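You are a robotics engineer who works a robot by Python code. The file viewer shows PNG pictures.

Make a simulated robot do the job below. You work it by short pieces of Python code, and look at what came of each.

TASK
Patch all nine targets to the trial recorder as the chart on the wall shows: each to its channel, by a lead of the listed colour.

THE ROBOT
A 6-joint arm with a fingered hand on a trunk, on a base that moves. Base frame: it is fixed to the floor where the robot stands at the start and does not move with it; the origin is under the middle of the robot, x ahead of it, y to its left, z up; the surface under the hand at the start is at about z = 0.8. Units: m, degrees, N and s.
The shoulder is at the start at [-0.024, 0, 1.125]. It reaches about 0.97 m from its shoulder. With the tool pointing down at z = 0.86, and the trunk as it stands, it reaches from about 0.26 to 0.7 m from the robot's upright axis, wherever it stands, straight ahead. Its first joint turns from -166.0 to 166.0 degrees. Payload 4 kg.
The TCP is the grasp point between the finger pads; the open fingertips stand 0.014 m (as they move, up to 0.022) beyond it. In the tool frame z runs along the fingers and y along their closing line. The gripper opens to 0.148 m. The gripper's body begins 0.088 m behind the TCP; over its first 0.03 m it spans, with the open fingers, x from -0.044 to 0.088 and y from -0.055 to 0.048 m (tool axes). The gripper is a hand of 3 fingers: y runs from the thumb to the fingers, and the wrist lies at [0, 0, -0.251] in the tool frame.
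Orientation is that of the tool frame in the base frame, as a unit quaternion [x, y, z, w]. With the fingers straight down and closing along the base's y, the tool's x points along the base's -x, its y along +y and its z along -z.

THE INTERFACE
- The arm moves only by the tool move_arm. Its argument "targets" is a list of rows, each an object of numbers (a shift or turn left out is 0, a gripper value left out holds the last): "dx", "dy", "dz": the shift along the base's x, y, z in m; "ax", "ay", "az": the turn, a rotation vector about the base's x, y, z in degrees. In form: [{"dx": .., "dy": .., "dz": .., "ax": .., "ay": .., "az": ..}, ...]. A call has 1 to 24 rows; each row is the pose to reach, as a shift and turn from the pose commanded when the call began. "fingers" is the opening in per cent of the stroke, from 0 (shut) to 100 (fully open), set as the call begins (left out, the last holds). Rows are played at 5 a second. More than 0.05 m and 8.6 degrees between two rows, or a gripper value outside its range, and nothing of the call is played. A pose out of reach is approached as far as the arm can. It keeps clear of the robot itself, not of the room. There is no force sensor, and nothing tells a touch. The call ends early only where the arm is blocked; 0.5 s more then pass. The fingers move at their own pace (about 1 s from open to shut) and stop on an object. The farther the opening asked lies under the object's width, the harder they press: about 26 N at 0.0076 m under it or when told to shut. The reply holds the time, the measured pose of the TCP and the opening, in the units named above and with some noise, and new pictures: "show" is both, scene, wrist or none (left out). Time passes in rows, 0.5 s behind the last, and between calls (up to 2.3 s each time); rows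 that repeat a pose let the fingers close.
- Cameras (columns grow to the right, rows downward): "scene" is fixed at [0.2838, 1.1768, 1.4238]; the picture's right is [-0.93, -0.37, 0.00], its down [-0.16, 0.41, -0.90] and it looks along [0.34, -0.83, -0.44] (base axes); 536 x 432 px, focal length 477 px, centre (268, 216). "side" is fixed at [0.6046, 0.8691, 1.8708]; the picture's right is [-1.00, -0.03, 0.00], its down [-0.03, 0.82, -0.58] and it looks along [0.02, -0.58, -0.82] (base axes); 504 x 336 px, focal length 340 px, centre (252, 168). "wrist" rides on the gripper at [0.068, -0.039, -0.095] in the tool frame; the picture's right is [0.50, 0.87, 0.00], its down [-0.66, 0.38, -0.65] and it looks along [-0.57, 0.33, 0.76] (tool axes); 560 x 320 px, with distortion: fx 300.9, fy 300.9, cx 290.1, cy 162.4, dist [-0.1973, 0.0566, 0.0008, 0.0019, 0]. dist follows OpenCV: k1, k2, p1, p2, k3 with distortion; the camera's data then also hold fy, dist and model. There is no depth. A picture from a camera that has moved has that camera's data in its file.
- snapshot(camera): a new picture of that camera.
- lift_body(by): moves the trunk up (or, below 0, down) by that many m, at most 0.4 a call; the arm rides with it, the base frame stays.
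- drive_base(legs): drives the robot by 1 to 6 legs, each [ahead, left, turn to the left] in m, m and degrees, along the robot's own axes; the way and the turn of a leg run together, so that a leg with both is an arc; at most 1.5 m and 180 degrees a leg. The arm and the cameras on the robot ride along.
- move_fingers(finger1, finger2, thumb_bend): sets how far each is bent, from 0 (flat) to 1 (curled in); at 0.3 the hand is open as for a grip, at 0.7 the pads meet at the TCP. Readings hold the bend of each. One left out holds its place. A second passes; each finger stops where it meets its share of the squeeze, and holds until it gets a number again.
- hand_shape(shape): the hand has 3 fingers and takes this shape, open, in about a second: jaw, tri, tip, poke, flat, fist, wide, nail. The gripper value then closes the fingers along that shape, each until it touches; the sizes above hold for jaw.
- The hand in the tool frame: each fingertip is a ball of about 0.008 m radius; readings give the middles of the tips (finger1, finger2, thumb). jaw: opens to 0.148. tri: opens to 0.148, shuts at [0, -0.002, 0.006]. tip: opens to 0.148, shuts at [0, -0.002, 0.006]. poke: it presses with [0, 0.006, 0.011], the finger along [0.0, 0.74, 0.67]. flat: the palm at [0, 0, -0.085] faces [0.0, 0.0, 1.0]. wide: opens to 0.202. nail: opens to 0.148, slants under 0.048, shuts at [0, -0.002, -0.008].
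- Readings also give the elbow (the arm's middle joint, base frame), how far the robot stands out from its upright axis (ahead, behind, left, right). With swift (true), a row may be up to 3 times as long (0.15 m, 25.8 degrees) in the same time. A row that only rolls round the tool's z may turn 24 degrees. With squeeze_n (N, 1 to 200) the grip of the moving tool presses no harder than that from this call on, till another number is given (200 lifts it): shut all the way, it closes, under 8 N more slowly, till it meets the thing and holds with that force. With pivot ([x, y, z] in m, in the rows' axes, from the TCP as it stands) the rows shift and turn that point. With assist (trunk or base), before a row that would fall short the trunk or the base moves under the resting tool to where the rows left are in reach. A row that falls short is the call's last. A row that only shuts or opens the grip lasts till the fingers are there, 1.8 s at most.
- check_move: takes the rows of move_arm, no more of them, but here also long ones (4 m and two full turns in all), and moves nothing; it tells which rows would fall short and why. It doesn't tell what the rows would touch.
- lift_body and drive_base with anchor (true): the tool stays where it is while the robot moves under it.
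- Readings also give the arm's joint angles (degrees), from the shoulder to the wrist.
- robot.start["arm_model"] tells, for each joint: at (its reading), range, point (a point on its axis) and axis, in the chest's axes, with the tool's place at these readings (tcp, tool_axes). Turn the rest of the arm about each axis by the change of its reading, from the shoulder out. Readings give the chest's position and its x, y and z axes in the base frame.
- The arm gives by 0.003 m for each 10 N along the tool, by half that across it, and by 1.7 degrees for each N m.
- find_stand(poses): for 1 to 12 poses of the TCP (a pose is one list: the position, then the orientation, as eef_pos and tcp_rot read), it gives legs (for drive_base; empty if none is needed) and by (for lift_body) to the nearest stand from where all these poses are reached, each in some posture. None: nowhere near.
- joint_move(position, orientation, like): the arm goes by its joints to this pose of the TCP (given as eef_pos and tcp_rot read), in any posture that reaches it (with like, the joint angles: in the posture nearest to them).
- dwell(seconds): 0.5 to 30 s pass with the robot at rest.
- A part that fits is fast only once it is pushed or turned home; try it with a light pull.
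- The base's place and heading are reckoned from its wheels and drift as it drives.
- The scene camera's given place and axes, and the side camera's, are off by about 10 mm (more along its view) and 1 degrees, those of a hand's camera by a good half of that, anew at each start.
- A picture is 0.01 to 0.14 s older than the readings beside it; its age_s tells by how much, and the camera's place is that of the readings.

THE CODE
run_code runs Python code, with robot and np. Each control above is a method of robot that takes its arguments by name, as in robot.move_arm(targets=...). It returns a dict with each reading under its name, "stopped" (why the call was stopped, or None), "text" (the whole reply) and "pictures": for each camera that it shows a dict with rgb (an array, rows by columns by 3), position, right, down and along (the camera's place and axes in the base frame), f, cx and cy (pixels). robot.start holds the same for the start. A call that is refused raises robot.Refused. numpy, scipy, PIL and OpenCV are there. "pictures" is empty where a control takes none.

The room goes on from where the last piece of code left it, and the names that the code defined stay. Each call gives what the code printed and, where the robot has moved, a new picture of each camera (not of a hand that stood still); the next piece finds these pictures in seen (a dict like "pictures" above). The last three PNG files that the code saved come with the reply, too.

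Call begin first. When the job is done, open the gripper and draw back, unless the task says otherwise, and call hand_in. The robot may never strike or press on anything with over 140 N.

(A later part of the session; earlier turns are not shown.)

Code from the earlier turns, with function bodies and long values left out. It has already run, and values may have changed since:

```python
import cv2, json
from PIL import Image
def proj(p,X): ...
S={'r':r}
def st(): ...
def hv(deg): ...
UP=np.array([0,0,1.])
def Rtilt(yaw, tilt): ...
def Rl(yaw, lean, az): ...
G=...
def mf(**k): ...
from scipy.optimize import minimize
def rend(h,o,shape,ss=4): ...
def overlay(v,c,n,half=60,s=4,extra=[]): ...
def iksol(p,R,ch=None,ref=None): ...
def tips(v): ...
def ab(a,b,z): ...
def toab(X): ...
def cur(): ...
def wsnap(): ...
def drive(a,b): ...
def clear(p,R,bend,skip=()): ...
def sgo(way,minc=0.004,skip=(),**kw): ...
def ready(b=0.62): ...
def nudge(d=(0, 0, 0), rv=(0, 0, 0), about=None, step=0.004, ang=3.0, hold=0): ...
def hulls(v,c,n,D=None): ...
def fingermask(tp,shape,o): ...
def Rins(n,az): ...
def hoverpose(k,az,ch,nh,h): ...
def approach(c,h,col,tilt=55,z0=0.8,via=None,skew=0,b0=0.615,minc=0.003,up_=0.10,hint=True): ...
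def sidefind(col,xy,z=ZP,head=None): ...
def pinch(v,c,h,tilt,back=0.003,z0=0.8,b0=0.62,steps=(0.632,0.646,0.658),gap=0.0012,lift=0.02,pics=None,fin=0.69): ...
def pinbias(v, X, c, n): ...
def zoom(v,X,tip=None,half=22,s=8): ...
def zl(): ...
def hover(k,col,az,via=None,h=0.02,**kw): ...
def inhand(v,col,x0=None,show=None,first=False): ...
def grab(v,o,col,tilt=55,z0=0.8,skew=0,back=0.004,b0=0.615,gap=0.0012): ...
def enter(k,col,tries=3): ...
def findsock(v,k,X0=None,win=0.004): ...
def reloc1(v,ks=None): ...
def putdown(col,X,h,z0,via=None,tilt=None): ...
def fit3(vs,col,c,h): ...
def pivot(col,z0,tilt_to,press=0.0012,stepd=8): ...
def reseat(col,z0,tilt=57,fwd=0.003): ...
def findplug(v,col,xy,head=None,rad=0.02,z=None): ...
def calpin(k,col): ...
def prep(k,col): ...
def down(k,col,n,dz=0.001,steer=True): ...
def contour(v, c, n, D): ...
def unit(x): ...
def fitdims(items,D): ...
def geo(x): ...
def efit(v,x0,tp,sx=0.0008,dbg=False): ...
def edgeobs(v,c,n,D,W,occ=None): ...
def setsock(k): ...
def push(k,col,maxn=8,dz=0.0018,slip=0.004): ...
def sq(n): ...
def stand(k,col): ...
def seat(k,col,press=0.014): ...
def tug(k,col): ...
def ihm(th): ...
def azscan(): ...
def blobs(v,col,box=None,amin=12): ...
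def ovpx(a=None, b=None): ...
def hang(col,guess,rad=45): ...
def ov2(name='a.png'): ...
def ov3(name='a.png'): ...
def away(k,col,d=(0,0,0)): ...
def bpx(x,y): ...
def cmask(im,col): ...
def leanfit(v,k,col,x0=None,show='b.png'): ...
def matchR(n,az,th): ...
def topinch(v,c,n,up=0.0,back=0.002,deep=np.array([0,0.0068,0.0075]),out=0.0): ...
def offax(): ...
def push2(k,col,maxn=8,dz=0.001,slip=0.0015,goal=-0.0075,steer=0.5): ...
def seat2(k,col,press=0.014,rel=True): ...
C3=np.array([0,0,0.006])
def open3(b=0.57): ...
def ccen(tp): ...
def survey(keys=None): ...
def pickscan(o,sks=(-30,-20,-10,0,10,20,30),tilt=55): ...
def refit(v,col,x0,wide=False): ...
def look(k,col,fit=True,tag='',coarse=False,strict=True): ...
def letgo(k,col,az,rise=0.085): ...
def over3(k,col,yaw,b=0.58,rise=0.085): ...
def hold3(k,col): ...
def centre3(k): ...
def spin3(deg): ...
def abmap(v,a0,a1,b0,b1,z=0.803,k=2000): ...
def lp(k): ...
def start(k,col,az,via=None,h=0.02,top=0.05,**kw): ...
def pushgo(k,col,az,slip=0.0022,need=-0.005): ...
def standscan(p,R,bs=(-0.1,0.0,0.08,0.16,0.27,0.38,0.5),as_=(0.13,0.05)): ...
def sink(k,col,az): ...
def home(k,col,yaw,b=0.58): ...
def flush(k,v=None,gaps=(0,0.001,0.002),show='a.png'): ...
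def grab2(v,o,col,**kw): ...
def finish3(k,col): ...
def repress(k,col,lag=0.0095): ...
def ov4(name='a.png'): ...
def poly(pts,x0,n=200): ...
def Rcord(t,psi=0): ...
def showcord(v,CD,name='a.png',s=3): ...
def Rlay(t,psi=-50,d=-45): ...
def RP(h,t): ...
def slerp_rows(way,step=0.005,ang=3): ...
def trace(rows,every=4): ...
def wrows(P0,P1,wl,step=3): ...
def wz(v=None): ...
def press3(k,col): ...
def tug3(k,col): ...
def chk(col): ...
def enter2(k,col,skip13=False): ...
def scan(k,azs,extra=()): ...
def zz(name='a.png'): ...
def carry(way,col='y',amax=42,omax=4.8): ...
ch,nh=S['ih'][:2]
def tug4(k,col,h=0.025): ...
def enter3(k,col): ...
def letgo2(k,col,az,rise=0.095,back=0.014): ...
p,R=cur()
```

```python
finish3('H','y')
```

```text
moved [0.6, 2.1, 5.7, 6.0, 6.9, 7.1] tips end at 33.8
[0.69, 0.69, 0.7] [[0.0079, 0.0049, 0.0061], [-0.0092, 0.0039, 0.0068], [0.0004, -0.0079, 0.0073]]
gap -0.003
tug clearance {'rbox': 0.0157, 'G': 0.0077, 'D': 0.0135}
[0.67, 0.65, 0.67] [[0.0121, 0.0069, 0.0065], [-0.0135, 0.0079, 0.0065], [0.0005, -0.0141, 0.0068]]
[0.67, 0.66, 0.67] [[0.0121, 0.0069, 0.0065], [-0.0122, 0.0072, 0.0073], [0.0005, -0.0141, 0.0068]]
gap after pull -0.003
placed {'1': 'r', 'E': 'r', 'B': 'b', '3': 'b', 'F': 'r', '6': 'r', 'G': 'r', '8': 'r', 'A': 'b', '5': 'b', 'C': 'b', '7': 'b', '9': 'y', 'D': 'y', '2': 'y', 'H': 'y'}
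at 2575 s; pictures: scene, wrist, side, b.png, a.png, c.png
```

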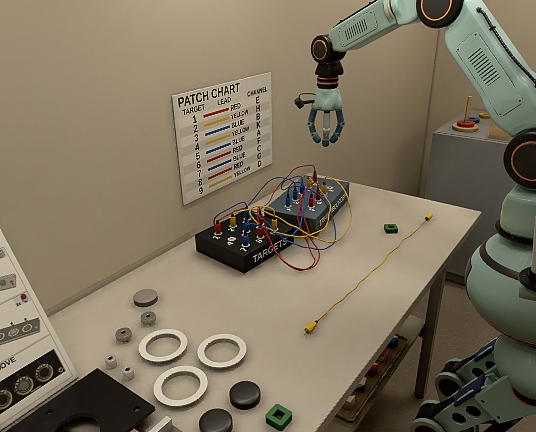

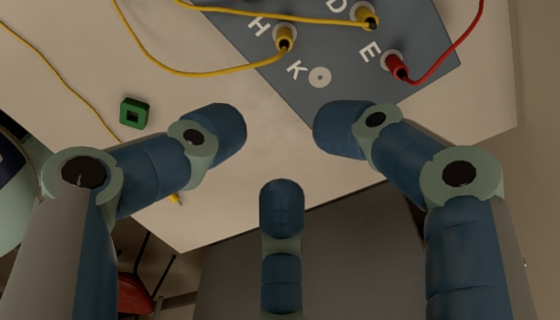

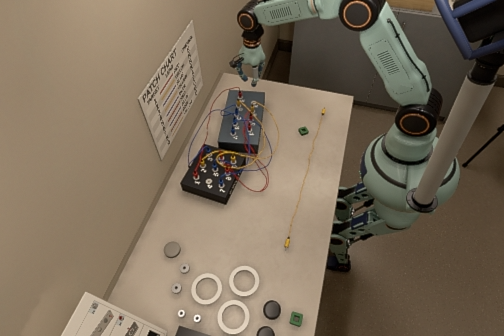

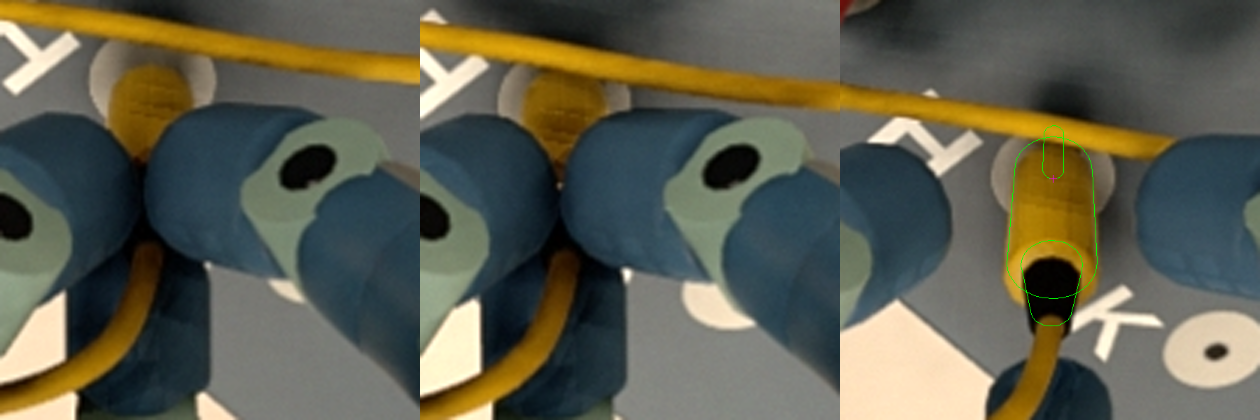

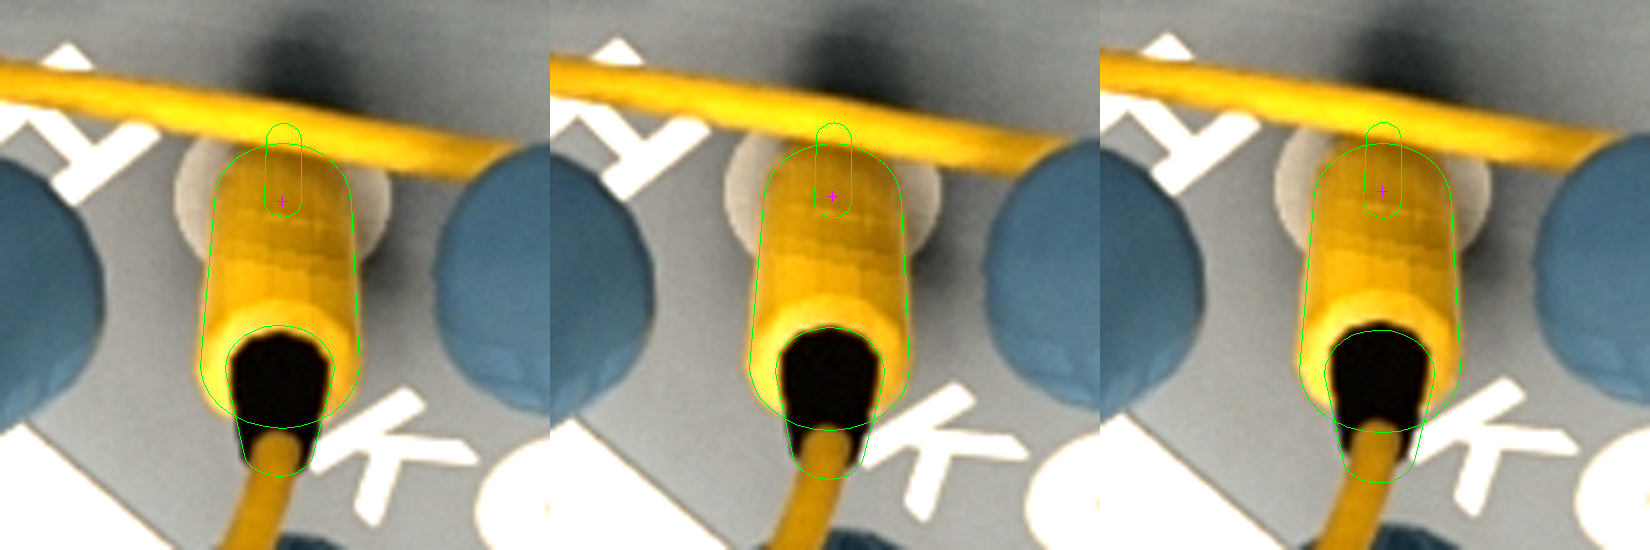

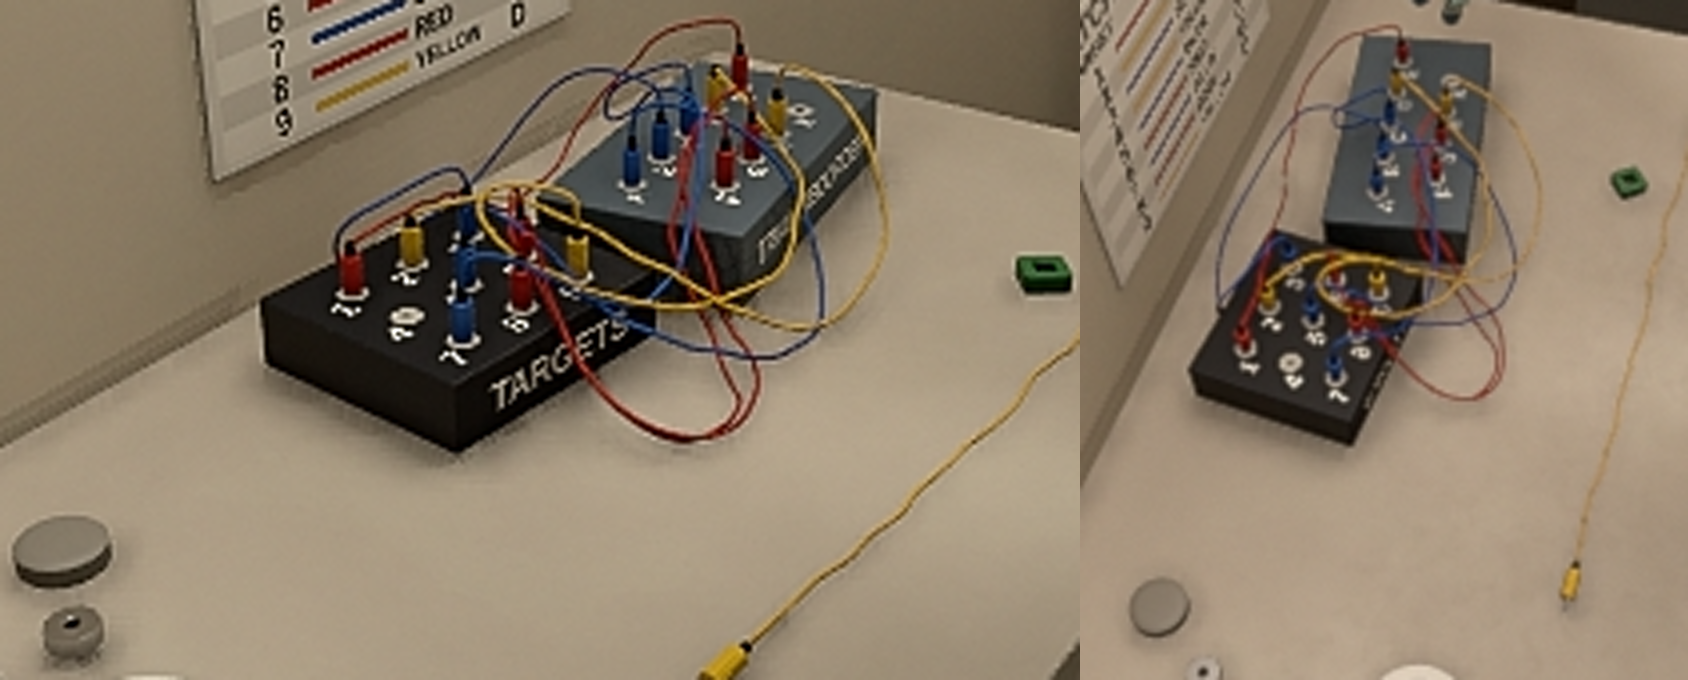

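```python
sgo([(ab(0.56,0.0,1.10),Rtilt(180,0))]); ready(0.615); drive(0.11,0.19); reloc1(wsnap())
oR=(ab(0.364,-0.107,0.806),-106); pickscan(oR,(0,))
for P,R in [(ab(0.36,-0.33,0.85),RP(-104,55)),(ab(0.37,-0.22,1.08),RP(-104,55)),(ab(0.50,-0.20,1.08),RP(-92,55)),(ab(0.62,-0.16,1.06),RP(-80,50)),hoverpose('K',255,ch,nh,0.0)]: print(iksol(P,R))
v,o=approach(oR[0],oR[1],'y',via=[(ab(0.46,-0.08,1.05),RP(-105,30))],skew=0,up_=0.10)
```

```text
drive [[0.003958712475831772, 0.04426428215733482, 0]] None (array([0.1109, 0.19  ]), np.float64(-15.542448612459655))
reloc 1 [1.  2.3 0. ]
0 [  16.   47.  137. -113.   57.   14.] True {}
(array([  46.9474,   46.3857,  118.3005, -135.2152,   43.8518,   -3.7324]), True)
(array([ 36.8607,   5.7813, 132.4031, -94.4985,  36.7789, -44.3992]), True)
(array([ 27.4435,  12.8564, 120.2697, -91.5445,  35.793 , -51.4334]), True)
(array([ 20.9709,  21.1695, 106.0419, -79.7738,  30.4235, -68.1611]), True)
(array([  31.6958,   59.0602,   54.1458,   32.0194,   81.7181, -126.4835]), True)
pos [0.3241, -0.1977, 0.8316] q [15.7, 45.3, 0.0, 137.8, -112.1, 56.4, 12.8] w 0.037 [0.61, 0.61, 1.0] [[0.0208, 0.0132, 0.0057], [-0.0211, 0.0137, 0.0056], [-0.0001, 0.0294, -0.0398]] base [0.155, 0.1514, -15.8] t 2590.1
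plug (array([ 0.326 , -0.1886,  0.806 ]), np.float64(-106.21449508070447)) {'table': -0.0021}
at 2590 s; pictures: scene, wrist, side, b.png
```

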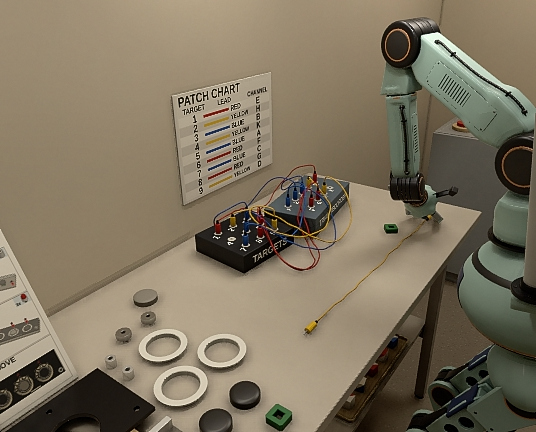

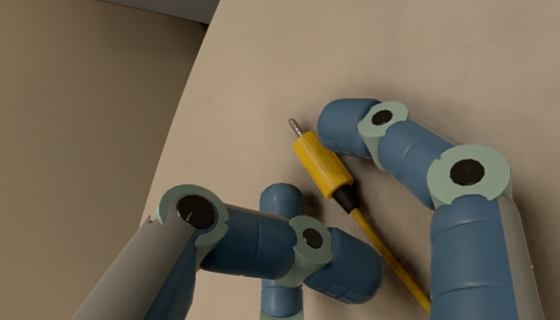

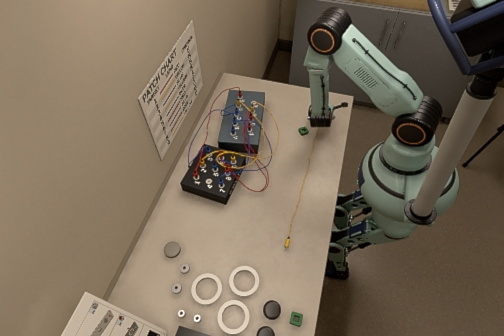

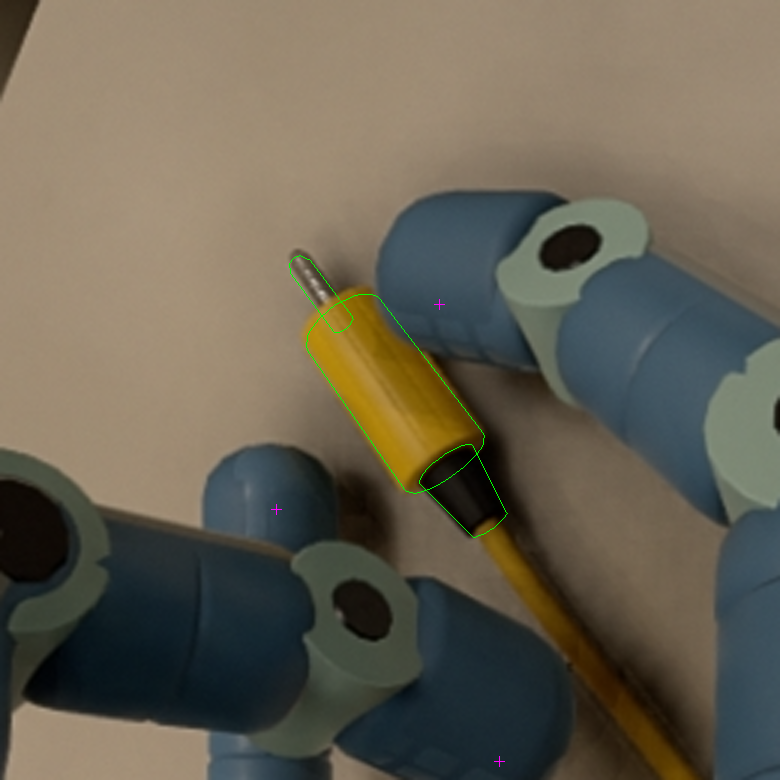

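```python
def zfit(v,o,col='y'):
    u=proj(v,o[0])[0]; H=110; off=np.maximum(u.astype(int)-H,0); cr=v['rgb'][off[1]:int(u[1])+H,off[0]:int(u[0])+H]
    mc,mk=cmask(cr,col),cmask(cr,'k'); keep=1-fingermask(S['r']['fingertips'],mc.shape,off).astype(np.float32)
    def cost(x):
        h=hulls(v,x[:3]/1000,hv(x[3]*3)); b=rend(h[0],off,mc.shape); t=rend(h[1],off,mc.shape)
        return float((keep*(b*(1-t)*(1-2*mc)+0.5*t*(1-2*mk))).sum())
    d=unit(v['position']-o[0]); out=[]
    for s in (-3,0,3,6):
        x0=np.r_[o[0]*1000+d*s,o[1]/3]
        for kk in (1,0.4): r=minimize(cost,x0,method='Nelder-Mead',options=dict(initial_simplex=np.vstack([x0,x0+np.eye(4)*kk]),xatol=0.03,fatol=0.3)); x0=r.x
        out.append((r.fun,x0)); print(round(r.fun,1),x0[:3].round(1),round(x0[3]*3,1))
    x=min(out,key=lambda t:t[0])[1]; return x[:3]/1000,x[3]*3
o2=zfit(v,o); print(o,o2)
Image.fromarray(overlay(v,o2[0],hv(o2[1]),half=130,s=3,extra=tips(v))).save('b.png')
```

```text
-1917.2 [ 323.1 -185.4  811.1] -106.5
-1915.5 [ 323.4 -185.8  810.5] -106.0
-1901.7 [ 324.  -186.7  809.3] -106.6
-1917.2 [ 323.  -185.4  811.1] -106.5
(array([ 0.326 , -0.1886,  0.806 ]), np.float64(-106.21449508070447)) (array([ 0.323 , -0.1854,  0.8111]), np.float64(-106.50393831122355))
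at 2590 s; pictures: b.png
```

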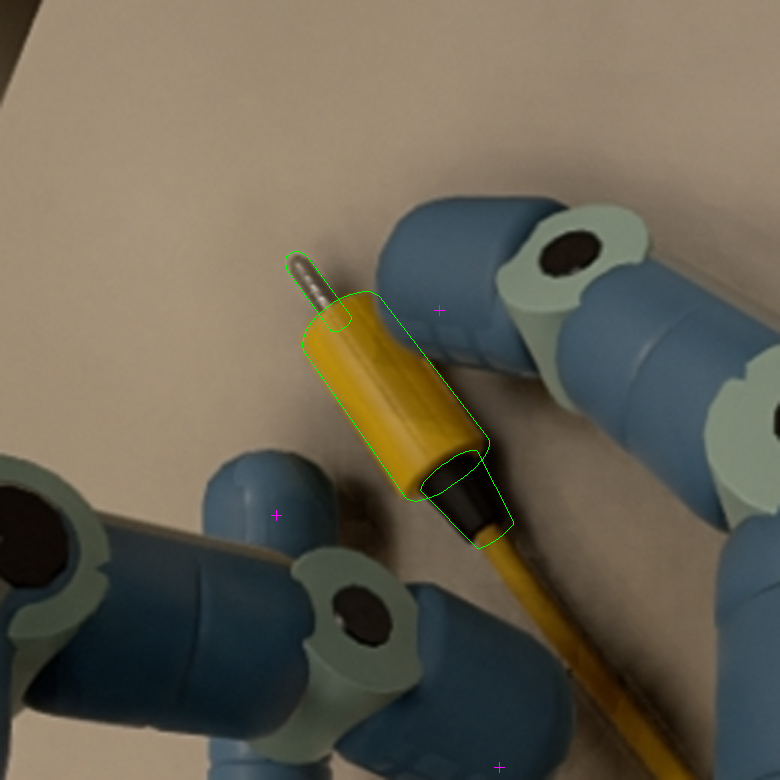

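```python
ok=grab2(v,o,'y',skew=0,back=0.004,gap=0.0007); print(offax())
```

```text
[[ 20.8  13.2   5.7 -21.1  13.7   5.6]
 [ 18.5   9.4   6.3 -17.7  11.5   6.3]
 [ 16.9   8.5   6.3 -16.8   9.4   5.8]
 [ 14.7   8.4   5.4 -14.8   8.8   5.1]
 [ 11.5   5.5   8.1 -12.4   5.4   7.6]
 [ 13.5   8.1   9.2 -11.3   6.6   7. ]]
in hand [0.0006 0.0071 0.0158] [36.5 -1. ] tips along -0.0063 off axis 0.0044 sep 0.0249
True [0.002  0.0063 0.0142] [34.0096 -2.7099] {'sd': np.float64(0.0003177494298361571), 'n': 42, 'tot': 43}
(np.float64(2.6), np.float64(5.6), np.float64(24.9))
at 2598 s; pictures: scene, wrist, side, a.png, b.png
```

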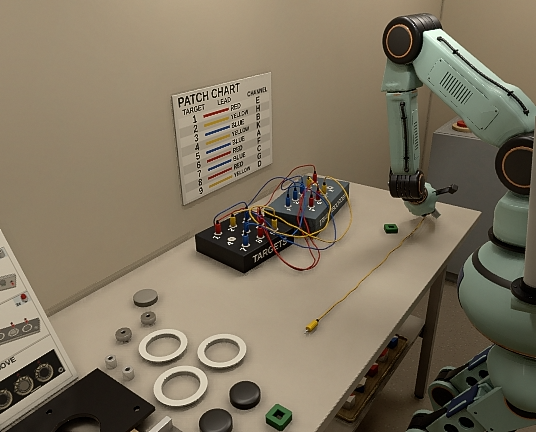

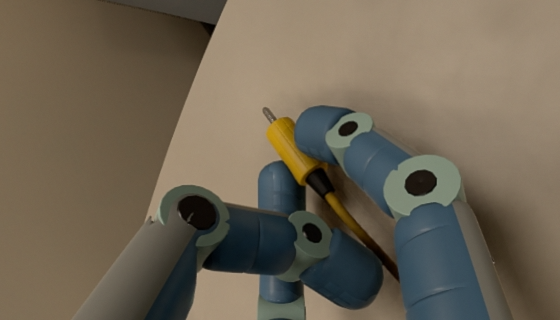

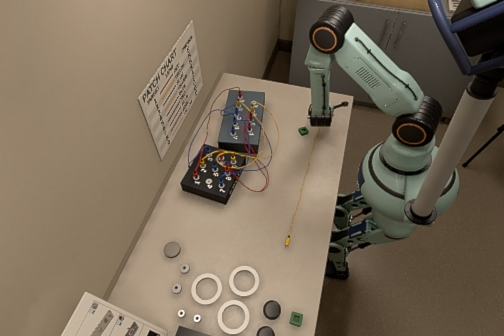

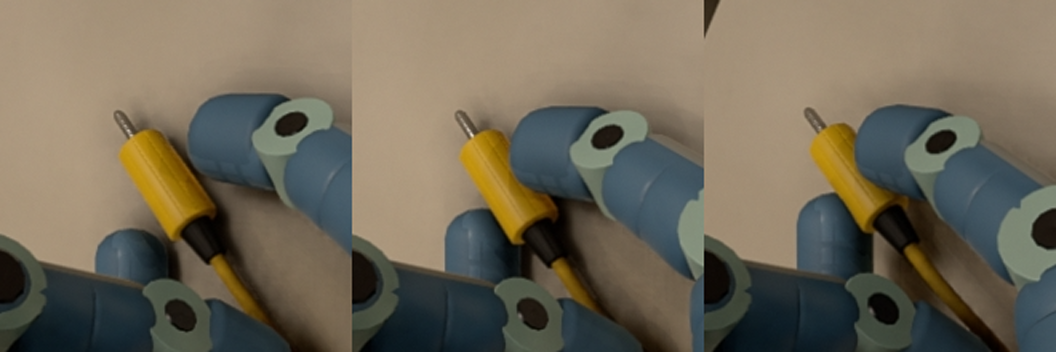

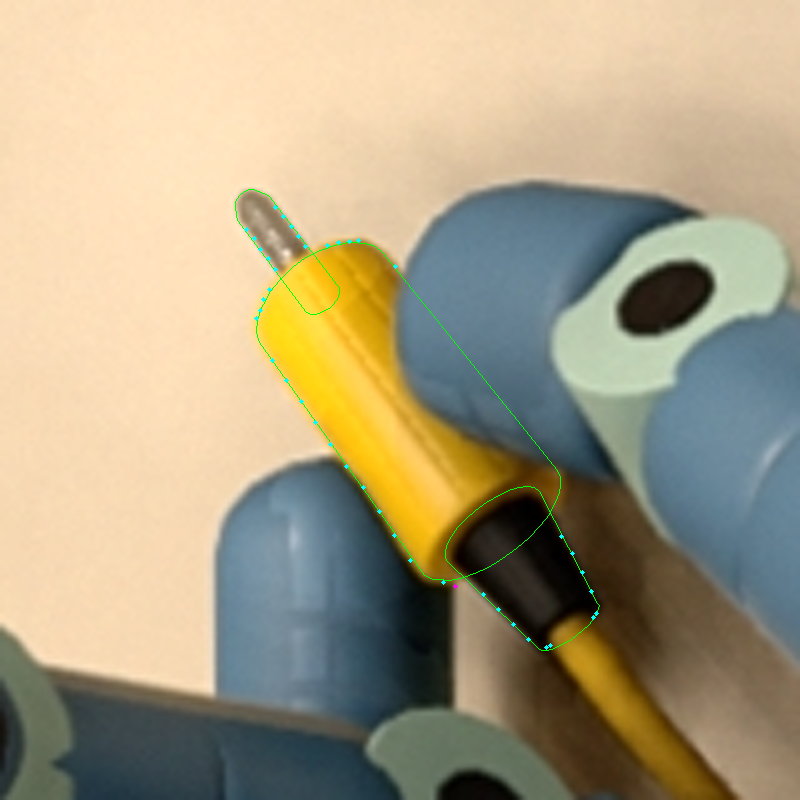

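```python
R=RP(-106,55)
ok=carry([(ab(0.358,-0.21,0.84),R),(ab(0.352,-0.32,0.845),R)])
oL=sidefind('y',ab(0.38,0.31,0)[:2],head=76); print(oL and toab(oL[0])); ov4('a.png')
```

```text
grip [ 2.6  6.  13.5] [33.6 -2.6] 41 43 [1.9, 5.2, 24.9]
grip [ 2.5  6.1 13.5] [34.3 -2.5] 42 43 [2.0, 5.1, 24.9]
[0.3803 0.305  0.806 ]
at 2603 s; pictures: scene, wrist, side, a.png
```

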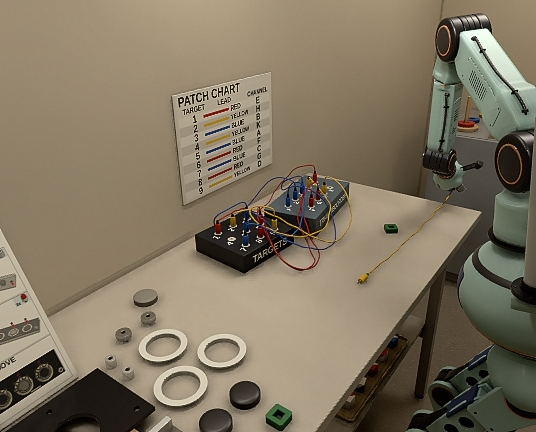

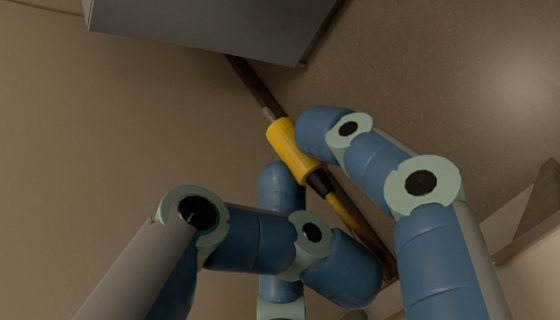

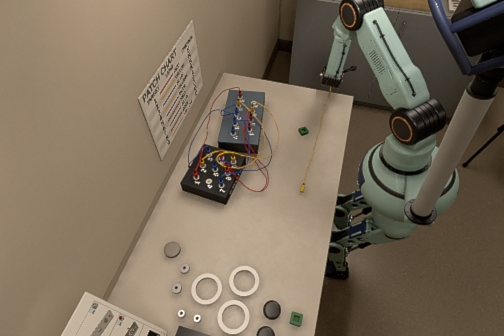

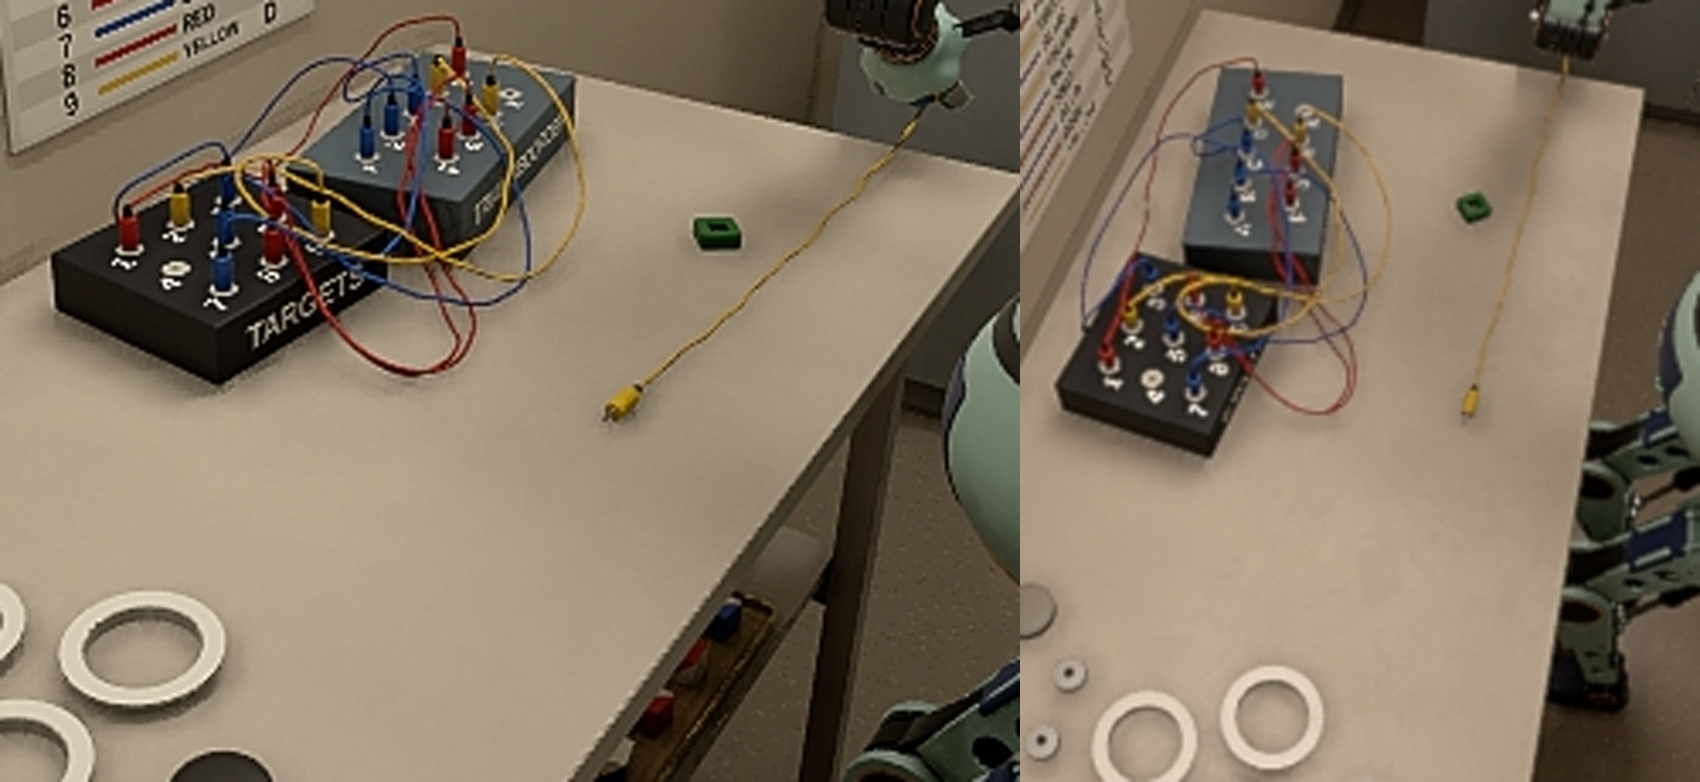

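```python
ok=carry([(ab(0.36,-0.28,0.97),RP(-105,60)),(ab(0.385,-0.18,1.11),RP(-104,68)),(ab(0.41,-0.10,1.20),RP(-102,72))]); st(); ov4('a.png')
```

```text
grip [ 1.3  6.6 14.9] [37.6 -1.8] 38 43 [3.5, 5.8, 24.9]
off by [ 0.0011  0.003  -0.0007] 0.3
grip [ 1.2  6.6 15. ] [38.9 -1.4] 37 43 [3.7, 5.8, 24.9]
off by [-0.0003 -0.0041  0.0002] 0.3
grip [ 1.2  6.7 14.9] [38.7 -1.7] 39 43 [3.8, 5.7, 24.9]
pos [0.3696, -0.2113, 1.1998] q [9.9, -5.9, 0.0, 134.0, -85.3, 67.4, -47.2] w 0.04 [0.65, 0.67, 1.0] [[0.0135, 0.0081, 0.0092], [-0.0113, 0.0066, 0.007], [0.0001, 0.0276, -0.0415]] base [0.1549, 0.1514, -15.8] t 2612.2
at 2612 s; pictures: scene, wrist, side, a.png
```

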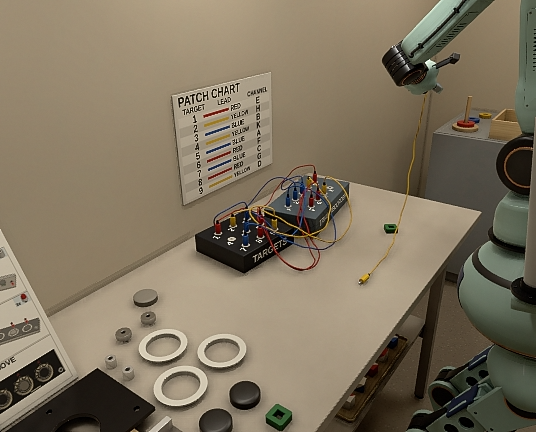

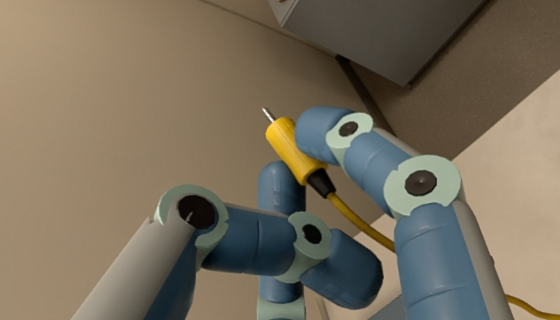

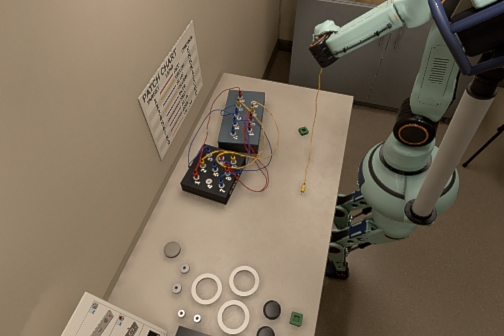

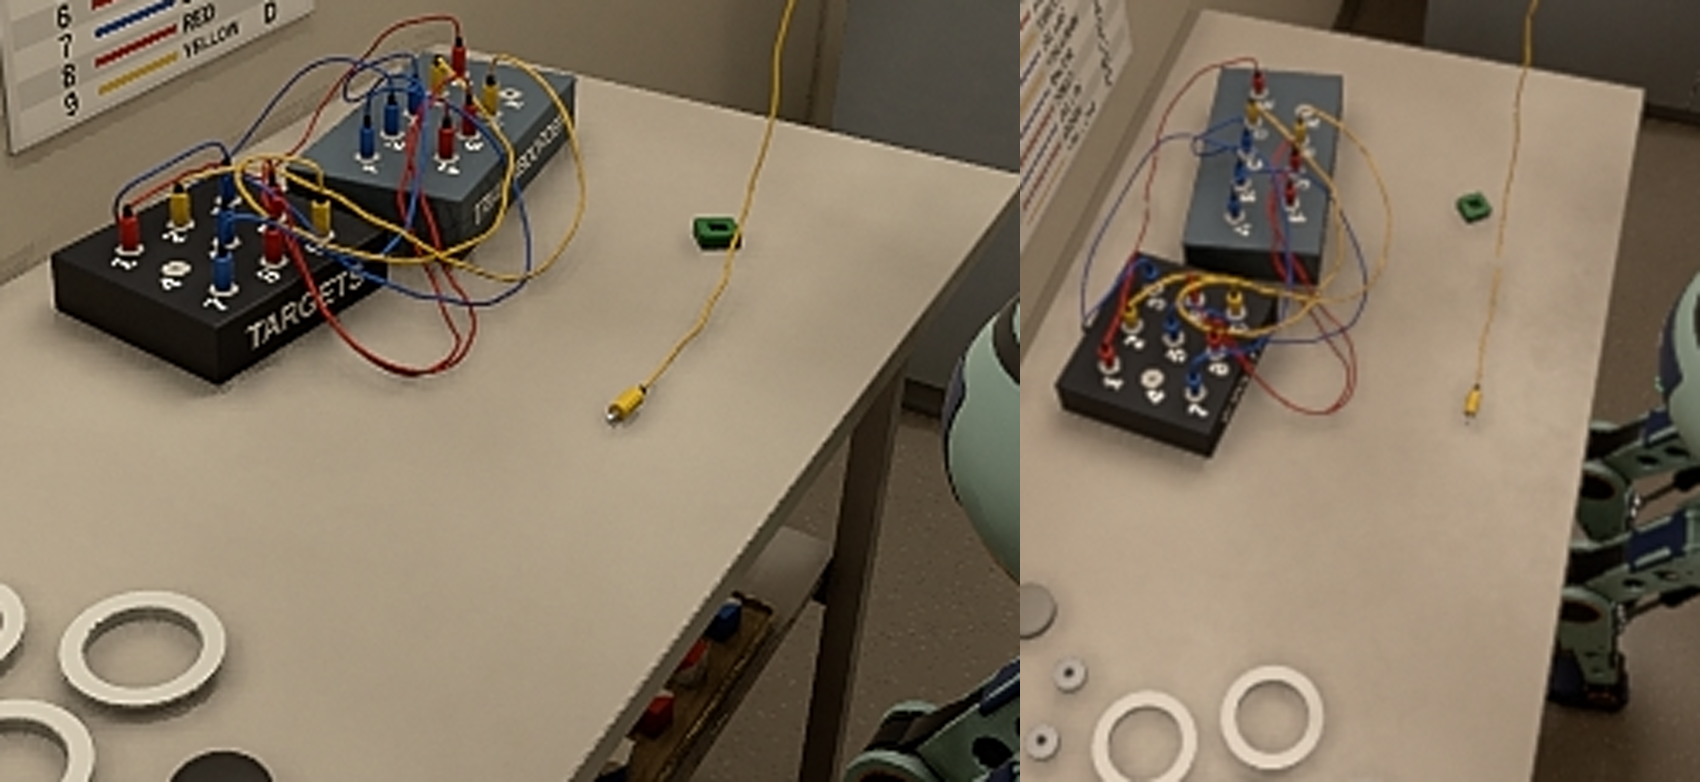

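```python
ok=carry([(ab(0.53,-0.08,1.185),RP(-88,70)),(ab(0.635,-0.08,1.11),RP(-76,64)),(ab(0.665,-0.075,0.99),RP(-74,50))],amax=43,omax=5); st(); ov4('a.png')
```

```text
grip [ 1.9  6.5 14.3] [37.2 -2. ] 38 43 [3.1, 5.5, 24.9]
grip [ 2.   6.5 14.4] [37.1 -1.9] 42 43 [3.1, 5.5, 24.9]
grip [ 1.8  6.7 14.6] [36.1 -1.9] 42 43 [3.3, 5.6, 24.9]
pos [0.6228, -0.2471, 0.9901] q [11.1, 28.4, 0.0, 107.1, -92.2, 33.2, -50.9] w 0.0401 [0.65, 0.67, 1.0] [[0.0135, 0.0081, 0.0092], [-0.0113, 0.0066, 0.007], [0.0001, 0.0278, -0.0417]] base [0.155, 0.1514, -15.8] t 2621.1
at 2623 s; pictures: scene, wrist, side, a.png
```

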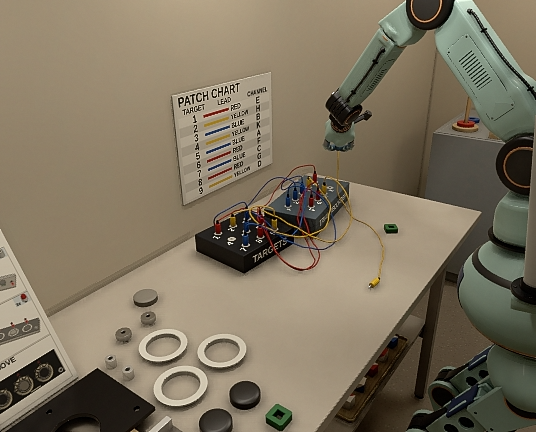

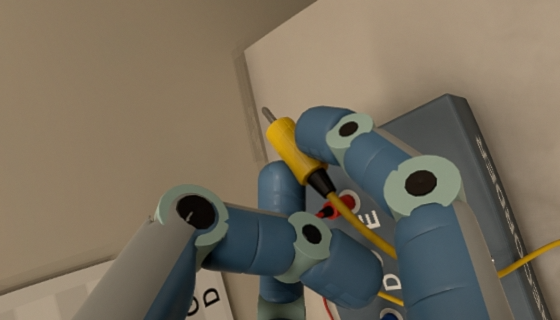

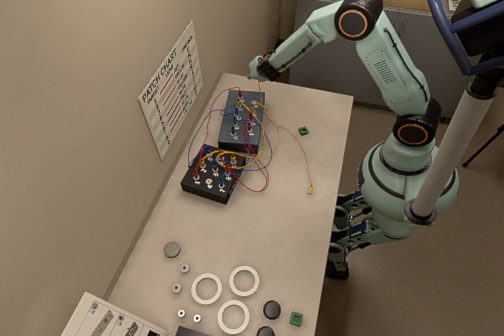

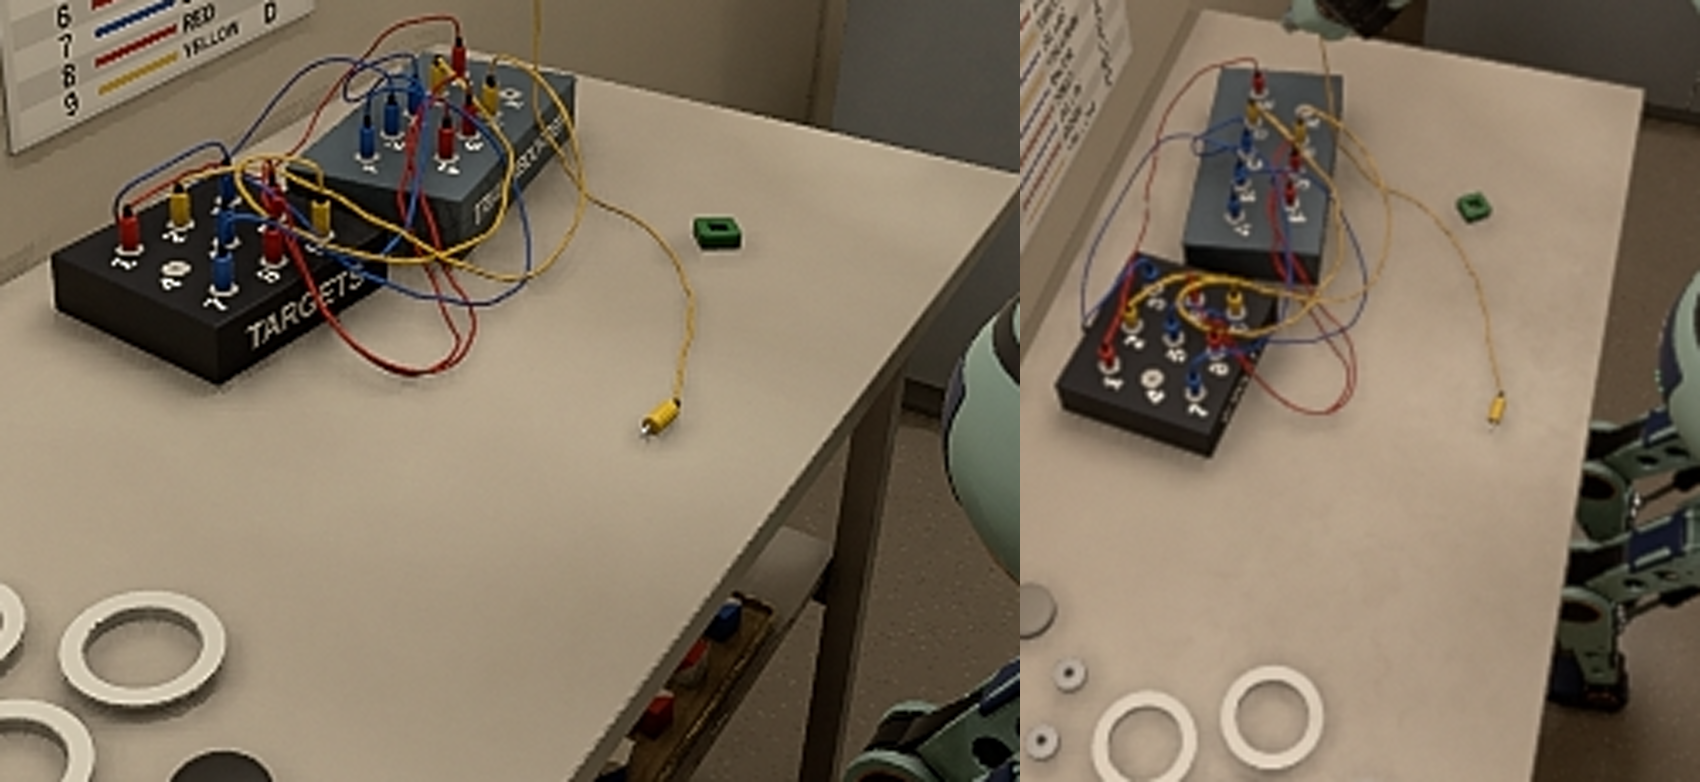

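```python
ok=carry([(ab(0.662,-0.065,0.965),RP(-82,28)),(ab(0.66,-0.055,0.945),RP(-90,5)),(ab(0.658,-0.042,0.933),RP(-97,-15))],amax=43,omax=5.0)
if ok:
    p,R=hoverpose('K',258,*S['ih'][:2],0.028); ok=carry([(p,R)],amax=44,omax=5.2)
st(); ov4('a.png')
```

```text
grip [ 1.7  6.7 15. ] [38.1 -1.4] 43 43 [3.8, 5.8, 24.9]
grip [ 1.7  6.7 15. ] [39.1 -1.3] 43 43 [3.9, 5.7, 24.9]
grip [ 1.3  6.9 15.5] [40.1 -1.2] 43 43 [4.4, 5.9, 24.9]
grip [ 1.4  7.  15.6] [39.9 -0.9] 39 43 [4.5, 6.0, 24.9]
pos [0.6271, -0.2089, 0.9257] q [33.2, 63.4, 0.0, 43.4, 34.9, 94.0, -132.0] w 0.0399 [0.65, 0.67, 1.0] [[0.0135, 0.0081, 0.0092], [-0.0113, 0.0066, 0.007], [0.0001, 0.0278, -0.0417]] base [0.155, 0.1514, -15.8] t 2632.2
at 2632 s; pictures: scene, wrist, side, a.png
```

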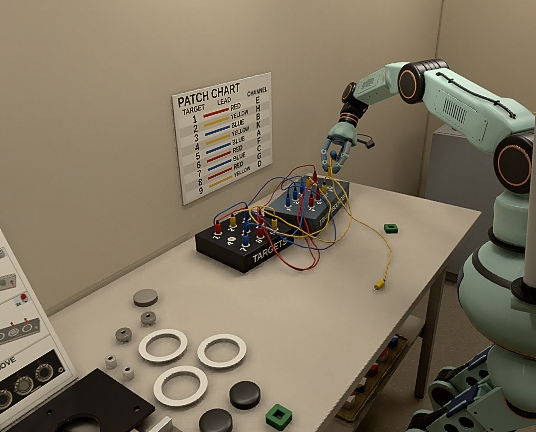

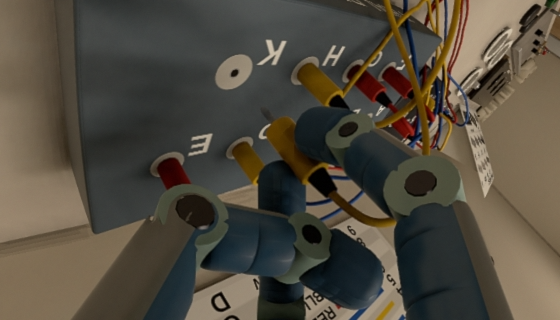

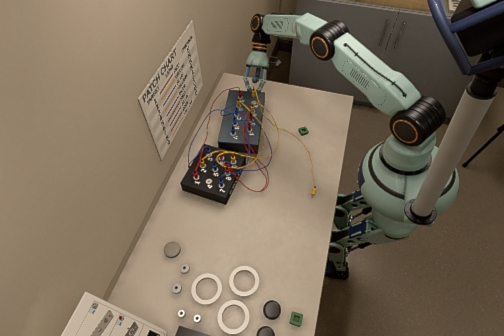

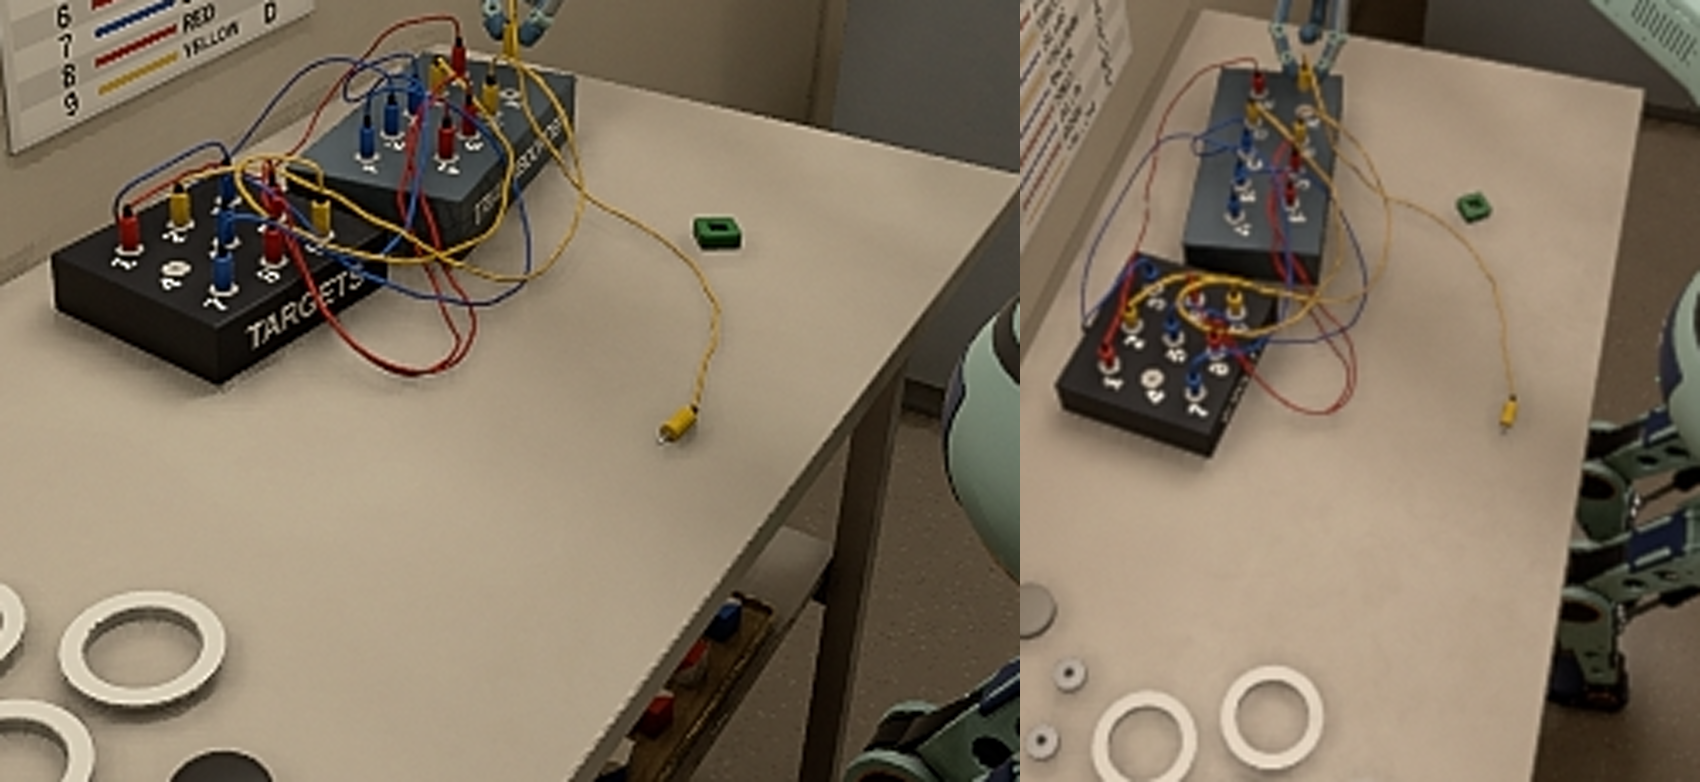

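```python
start('K','y',258,h=0.018,top=0); enter3('K','y')
```

```text
insert clearance {'rbox': 0.0174, 'E': 0.0194}
pos [0.6299, -0.2102, 0.9137] q [33.0, 64.1, 0.0, 43.4, 34.9, 92.9, -132.5] w 0.0398 [0.65, 0.67, 1.0] [[0.0135, 0.0081, 0.0092], [-0.0113, 0.0066, 0.007], [-0.0001, 0.0269, -0.0399]] base [0.155, 0.1514, -15.8] t 2632.7
reloc 1 [ 0.4 -0.5  0. ]
hover far 2.3 side -2.1 h 14.6 | tilt [-0.2 -0.2] ih [ 1.3  7.2 15.6] [40.  -0.7] 42 / 42 disc 72
(np.float64(4.7), np.float64(5.9), np.float64(24.9))
12mm far -0.7 side 0.1 h 12.9 | tilt [ 0.  -0.4] ih [ 1.3  7.1 15.6] [40.2 -0.9] 39 / 43 disc 72
7mm far -0.2 side -0.1 h 6.5 | tilt [-0.4 -0.4] ih [ 1.3  7.2 15.8] [40.3 -0.5] 38 / 42 disc 68
3mm far -2.9 side -0.0 h 3.3 | tilt [-2. -2.] ih [ 1.8  7.  14.9] [42.1  0.7] 40 / 41 disc 69
down far -0.8 side 1.0 h 2.1 | tilt [-4.6 -4. ] ih [ 1.9  7.2 14.6] [44.8  2.7] 39 / 41 disc 68
down far 0.4 side -0.4 h 1.6 | tilt [-4.  -3.6] ih [ 1.6  7.2 15. ] [44.3  2.2] 40 / 43 disc 69
down far 2.9 side 0.1 h 0.6 | tilt [1.2 0.9] ih [ 1.5  7.  15.5] [38.6 -1.8] 42 / 43 disc 68
down far 4.2 side 0.1 h -0.4 | tilt [2.4 2.2] ih [ 1.3  7.1 15.8] [37.1 -2.6] 41 / 43 disc 68
down far 3.4 side 0.2 h -0.4 | tilt [1.2 1. ] ih [ 1.3  7.6 15.6] [38.6 -1.7] 40 / 42 disc 68
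down far 3.5 side 0.2 h -0.4 | tilt [1.2 0.7] ih [ 0.9  8.4 16. ] [38.9 -1.7] 41 / 43 disc 69
(np.float64(5.0), np.float64(5.9), np.float64(23.9))
at 2638 s; pictures: scene, wrist, side, b.png, a.png
```

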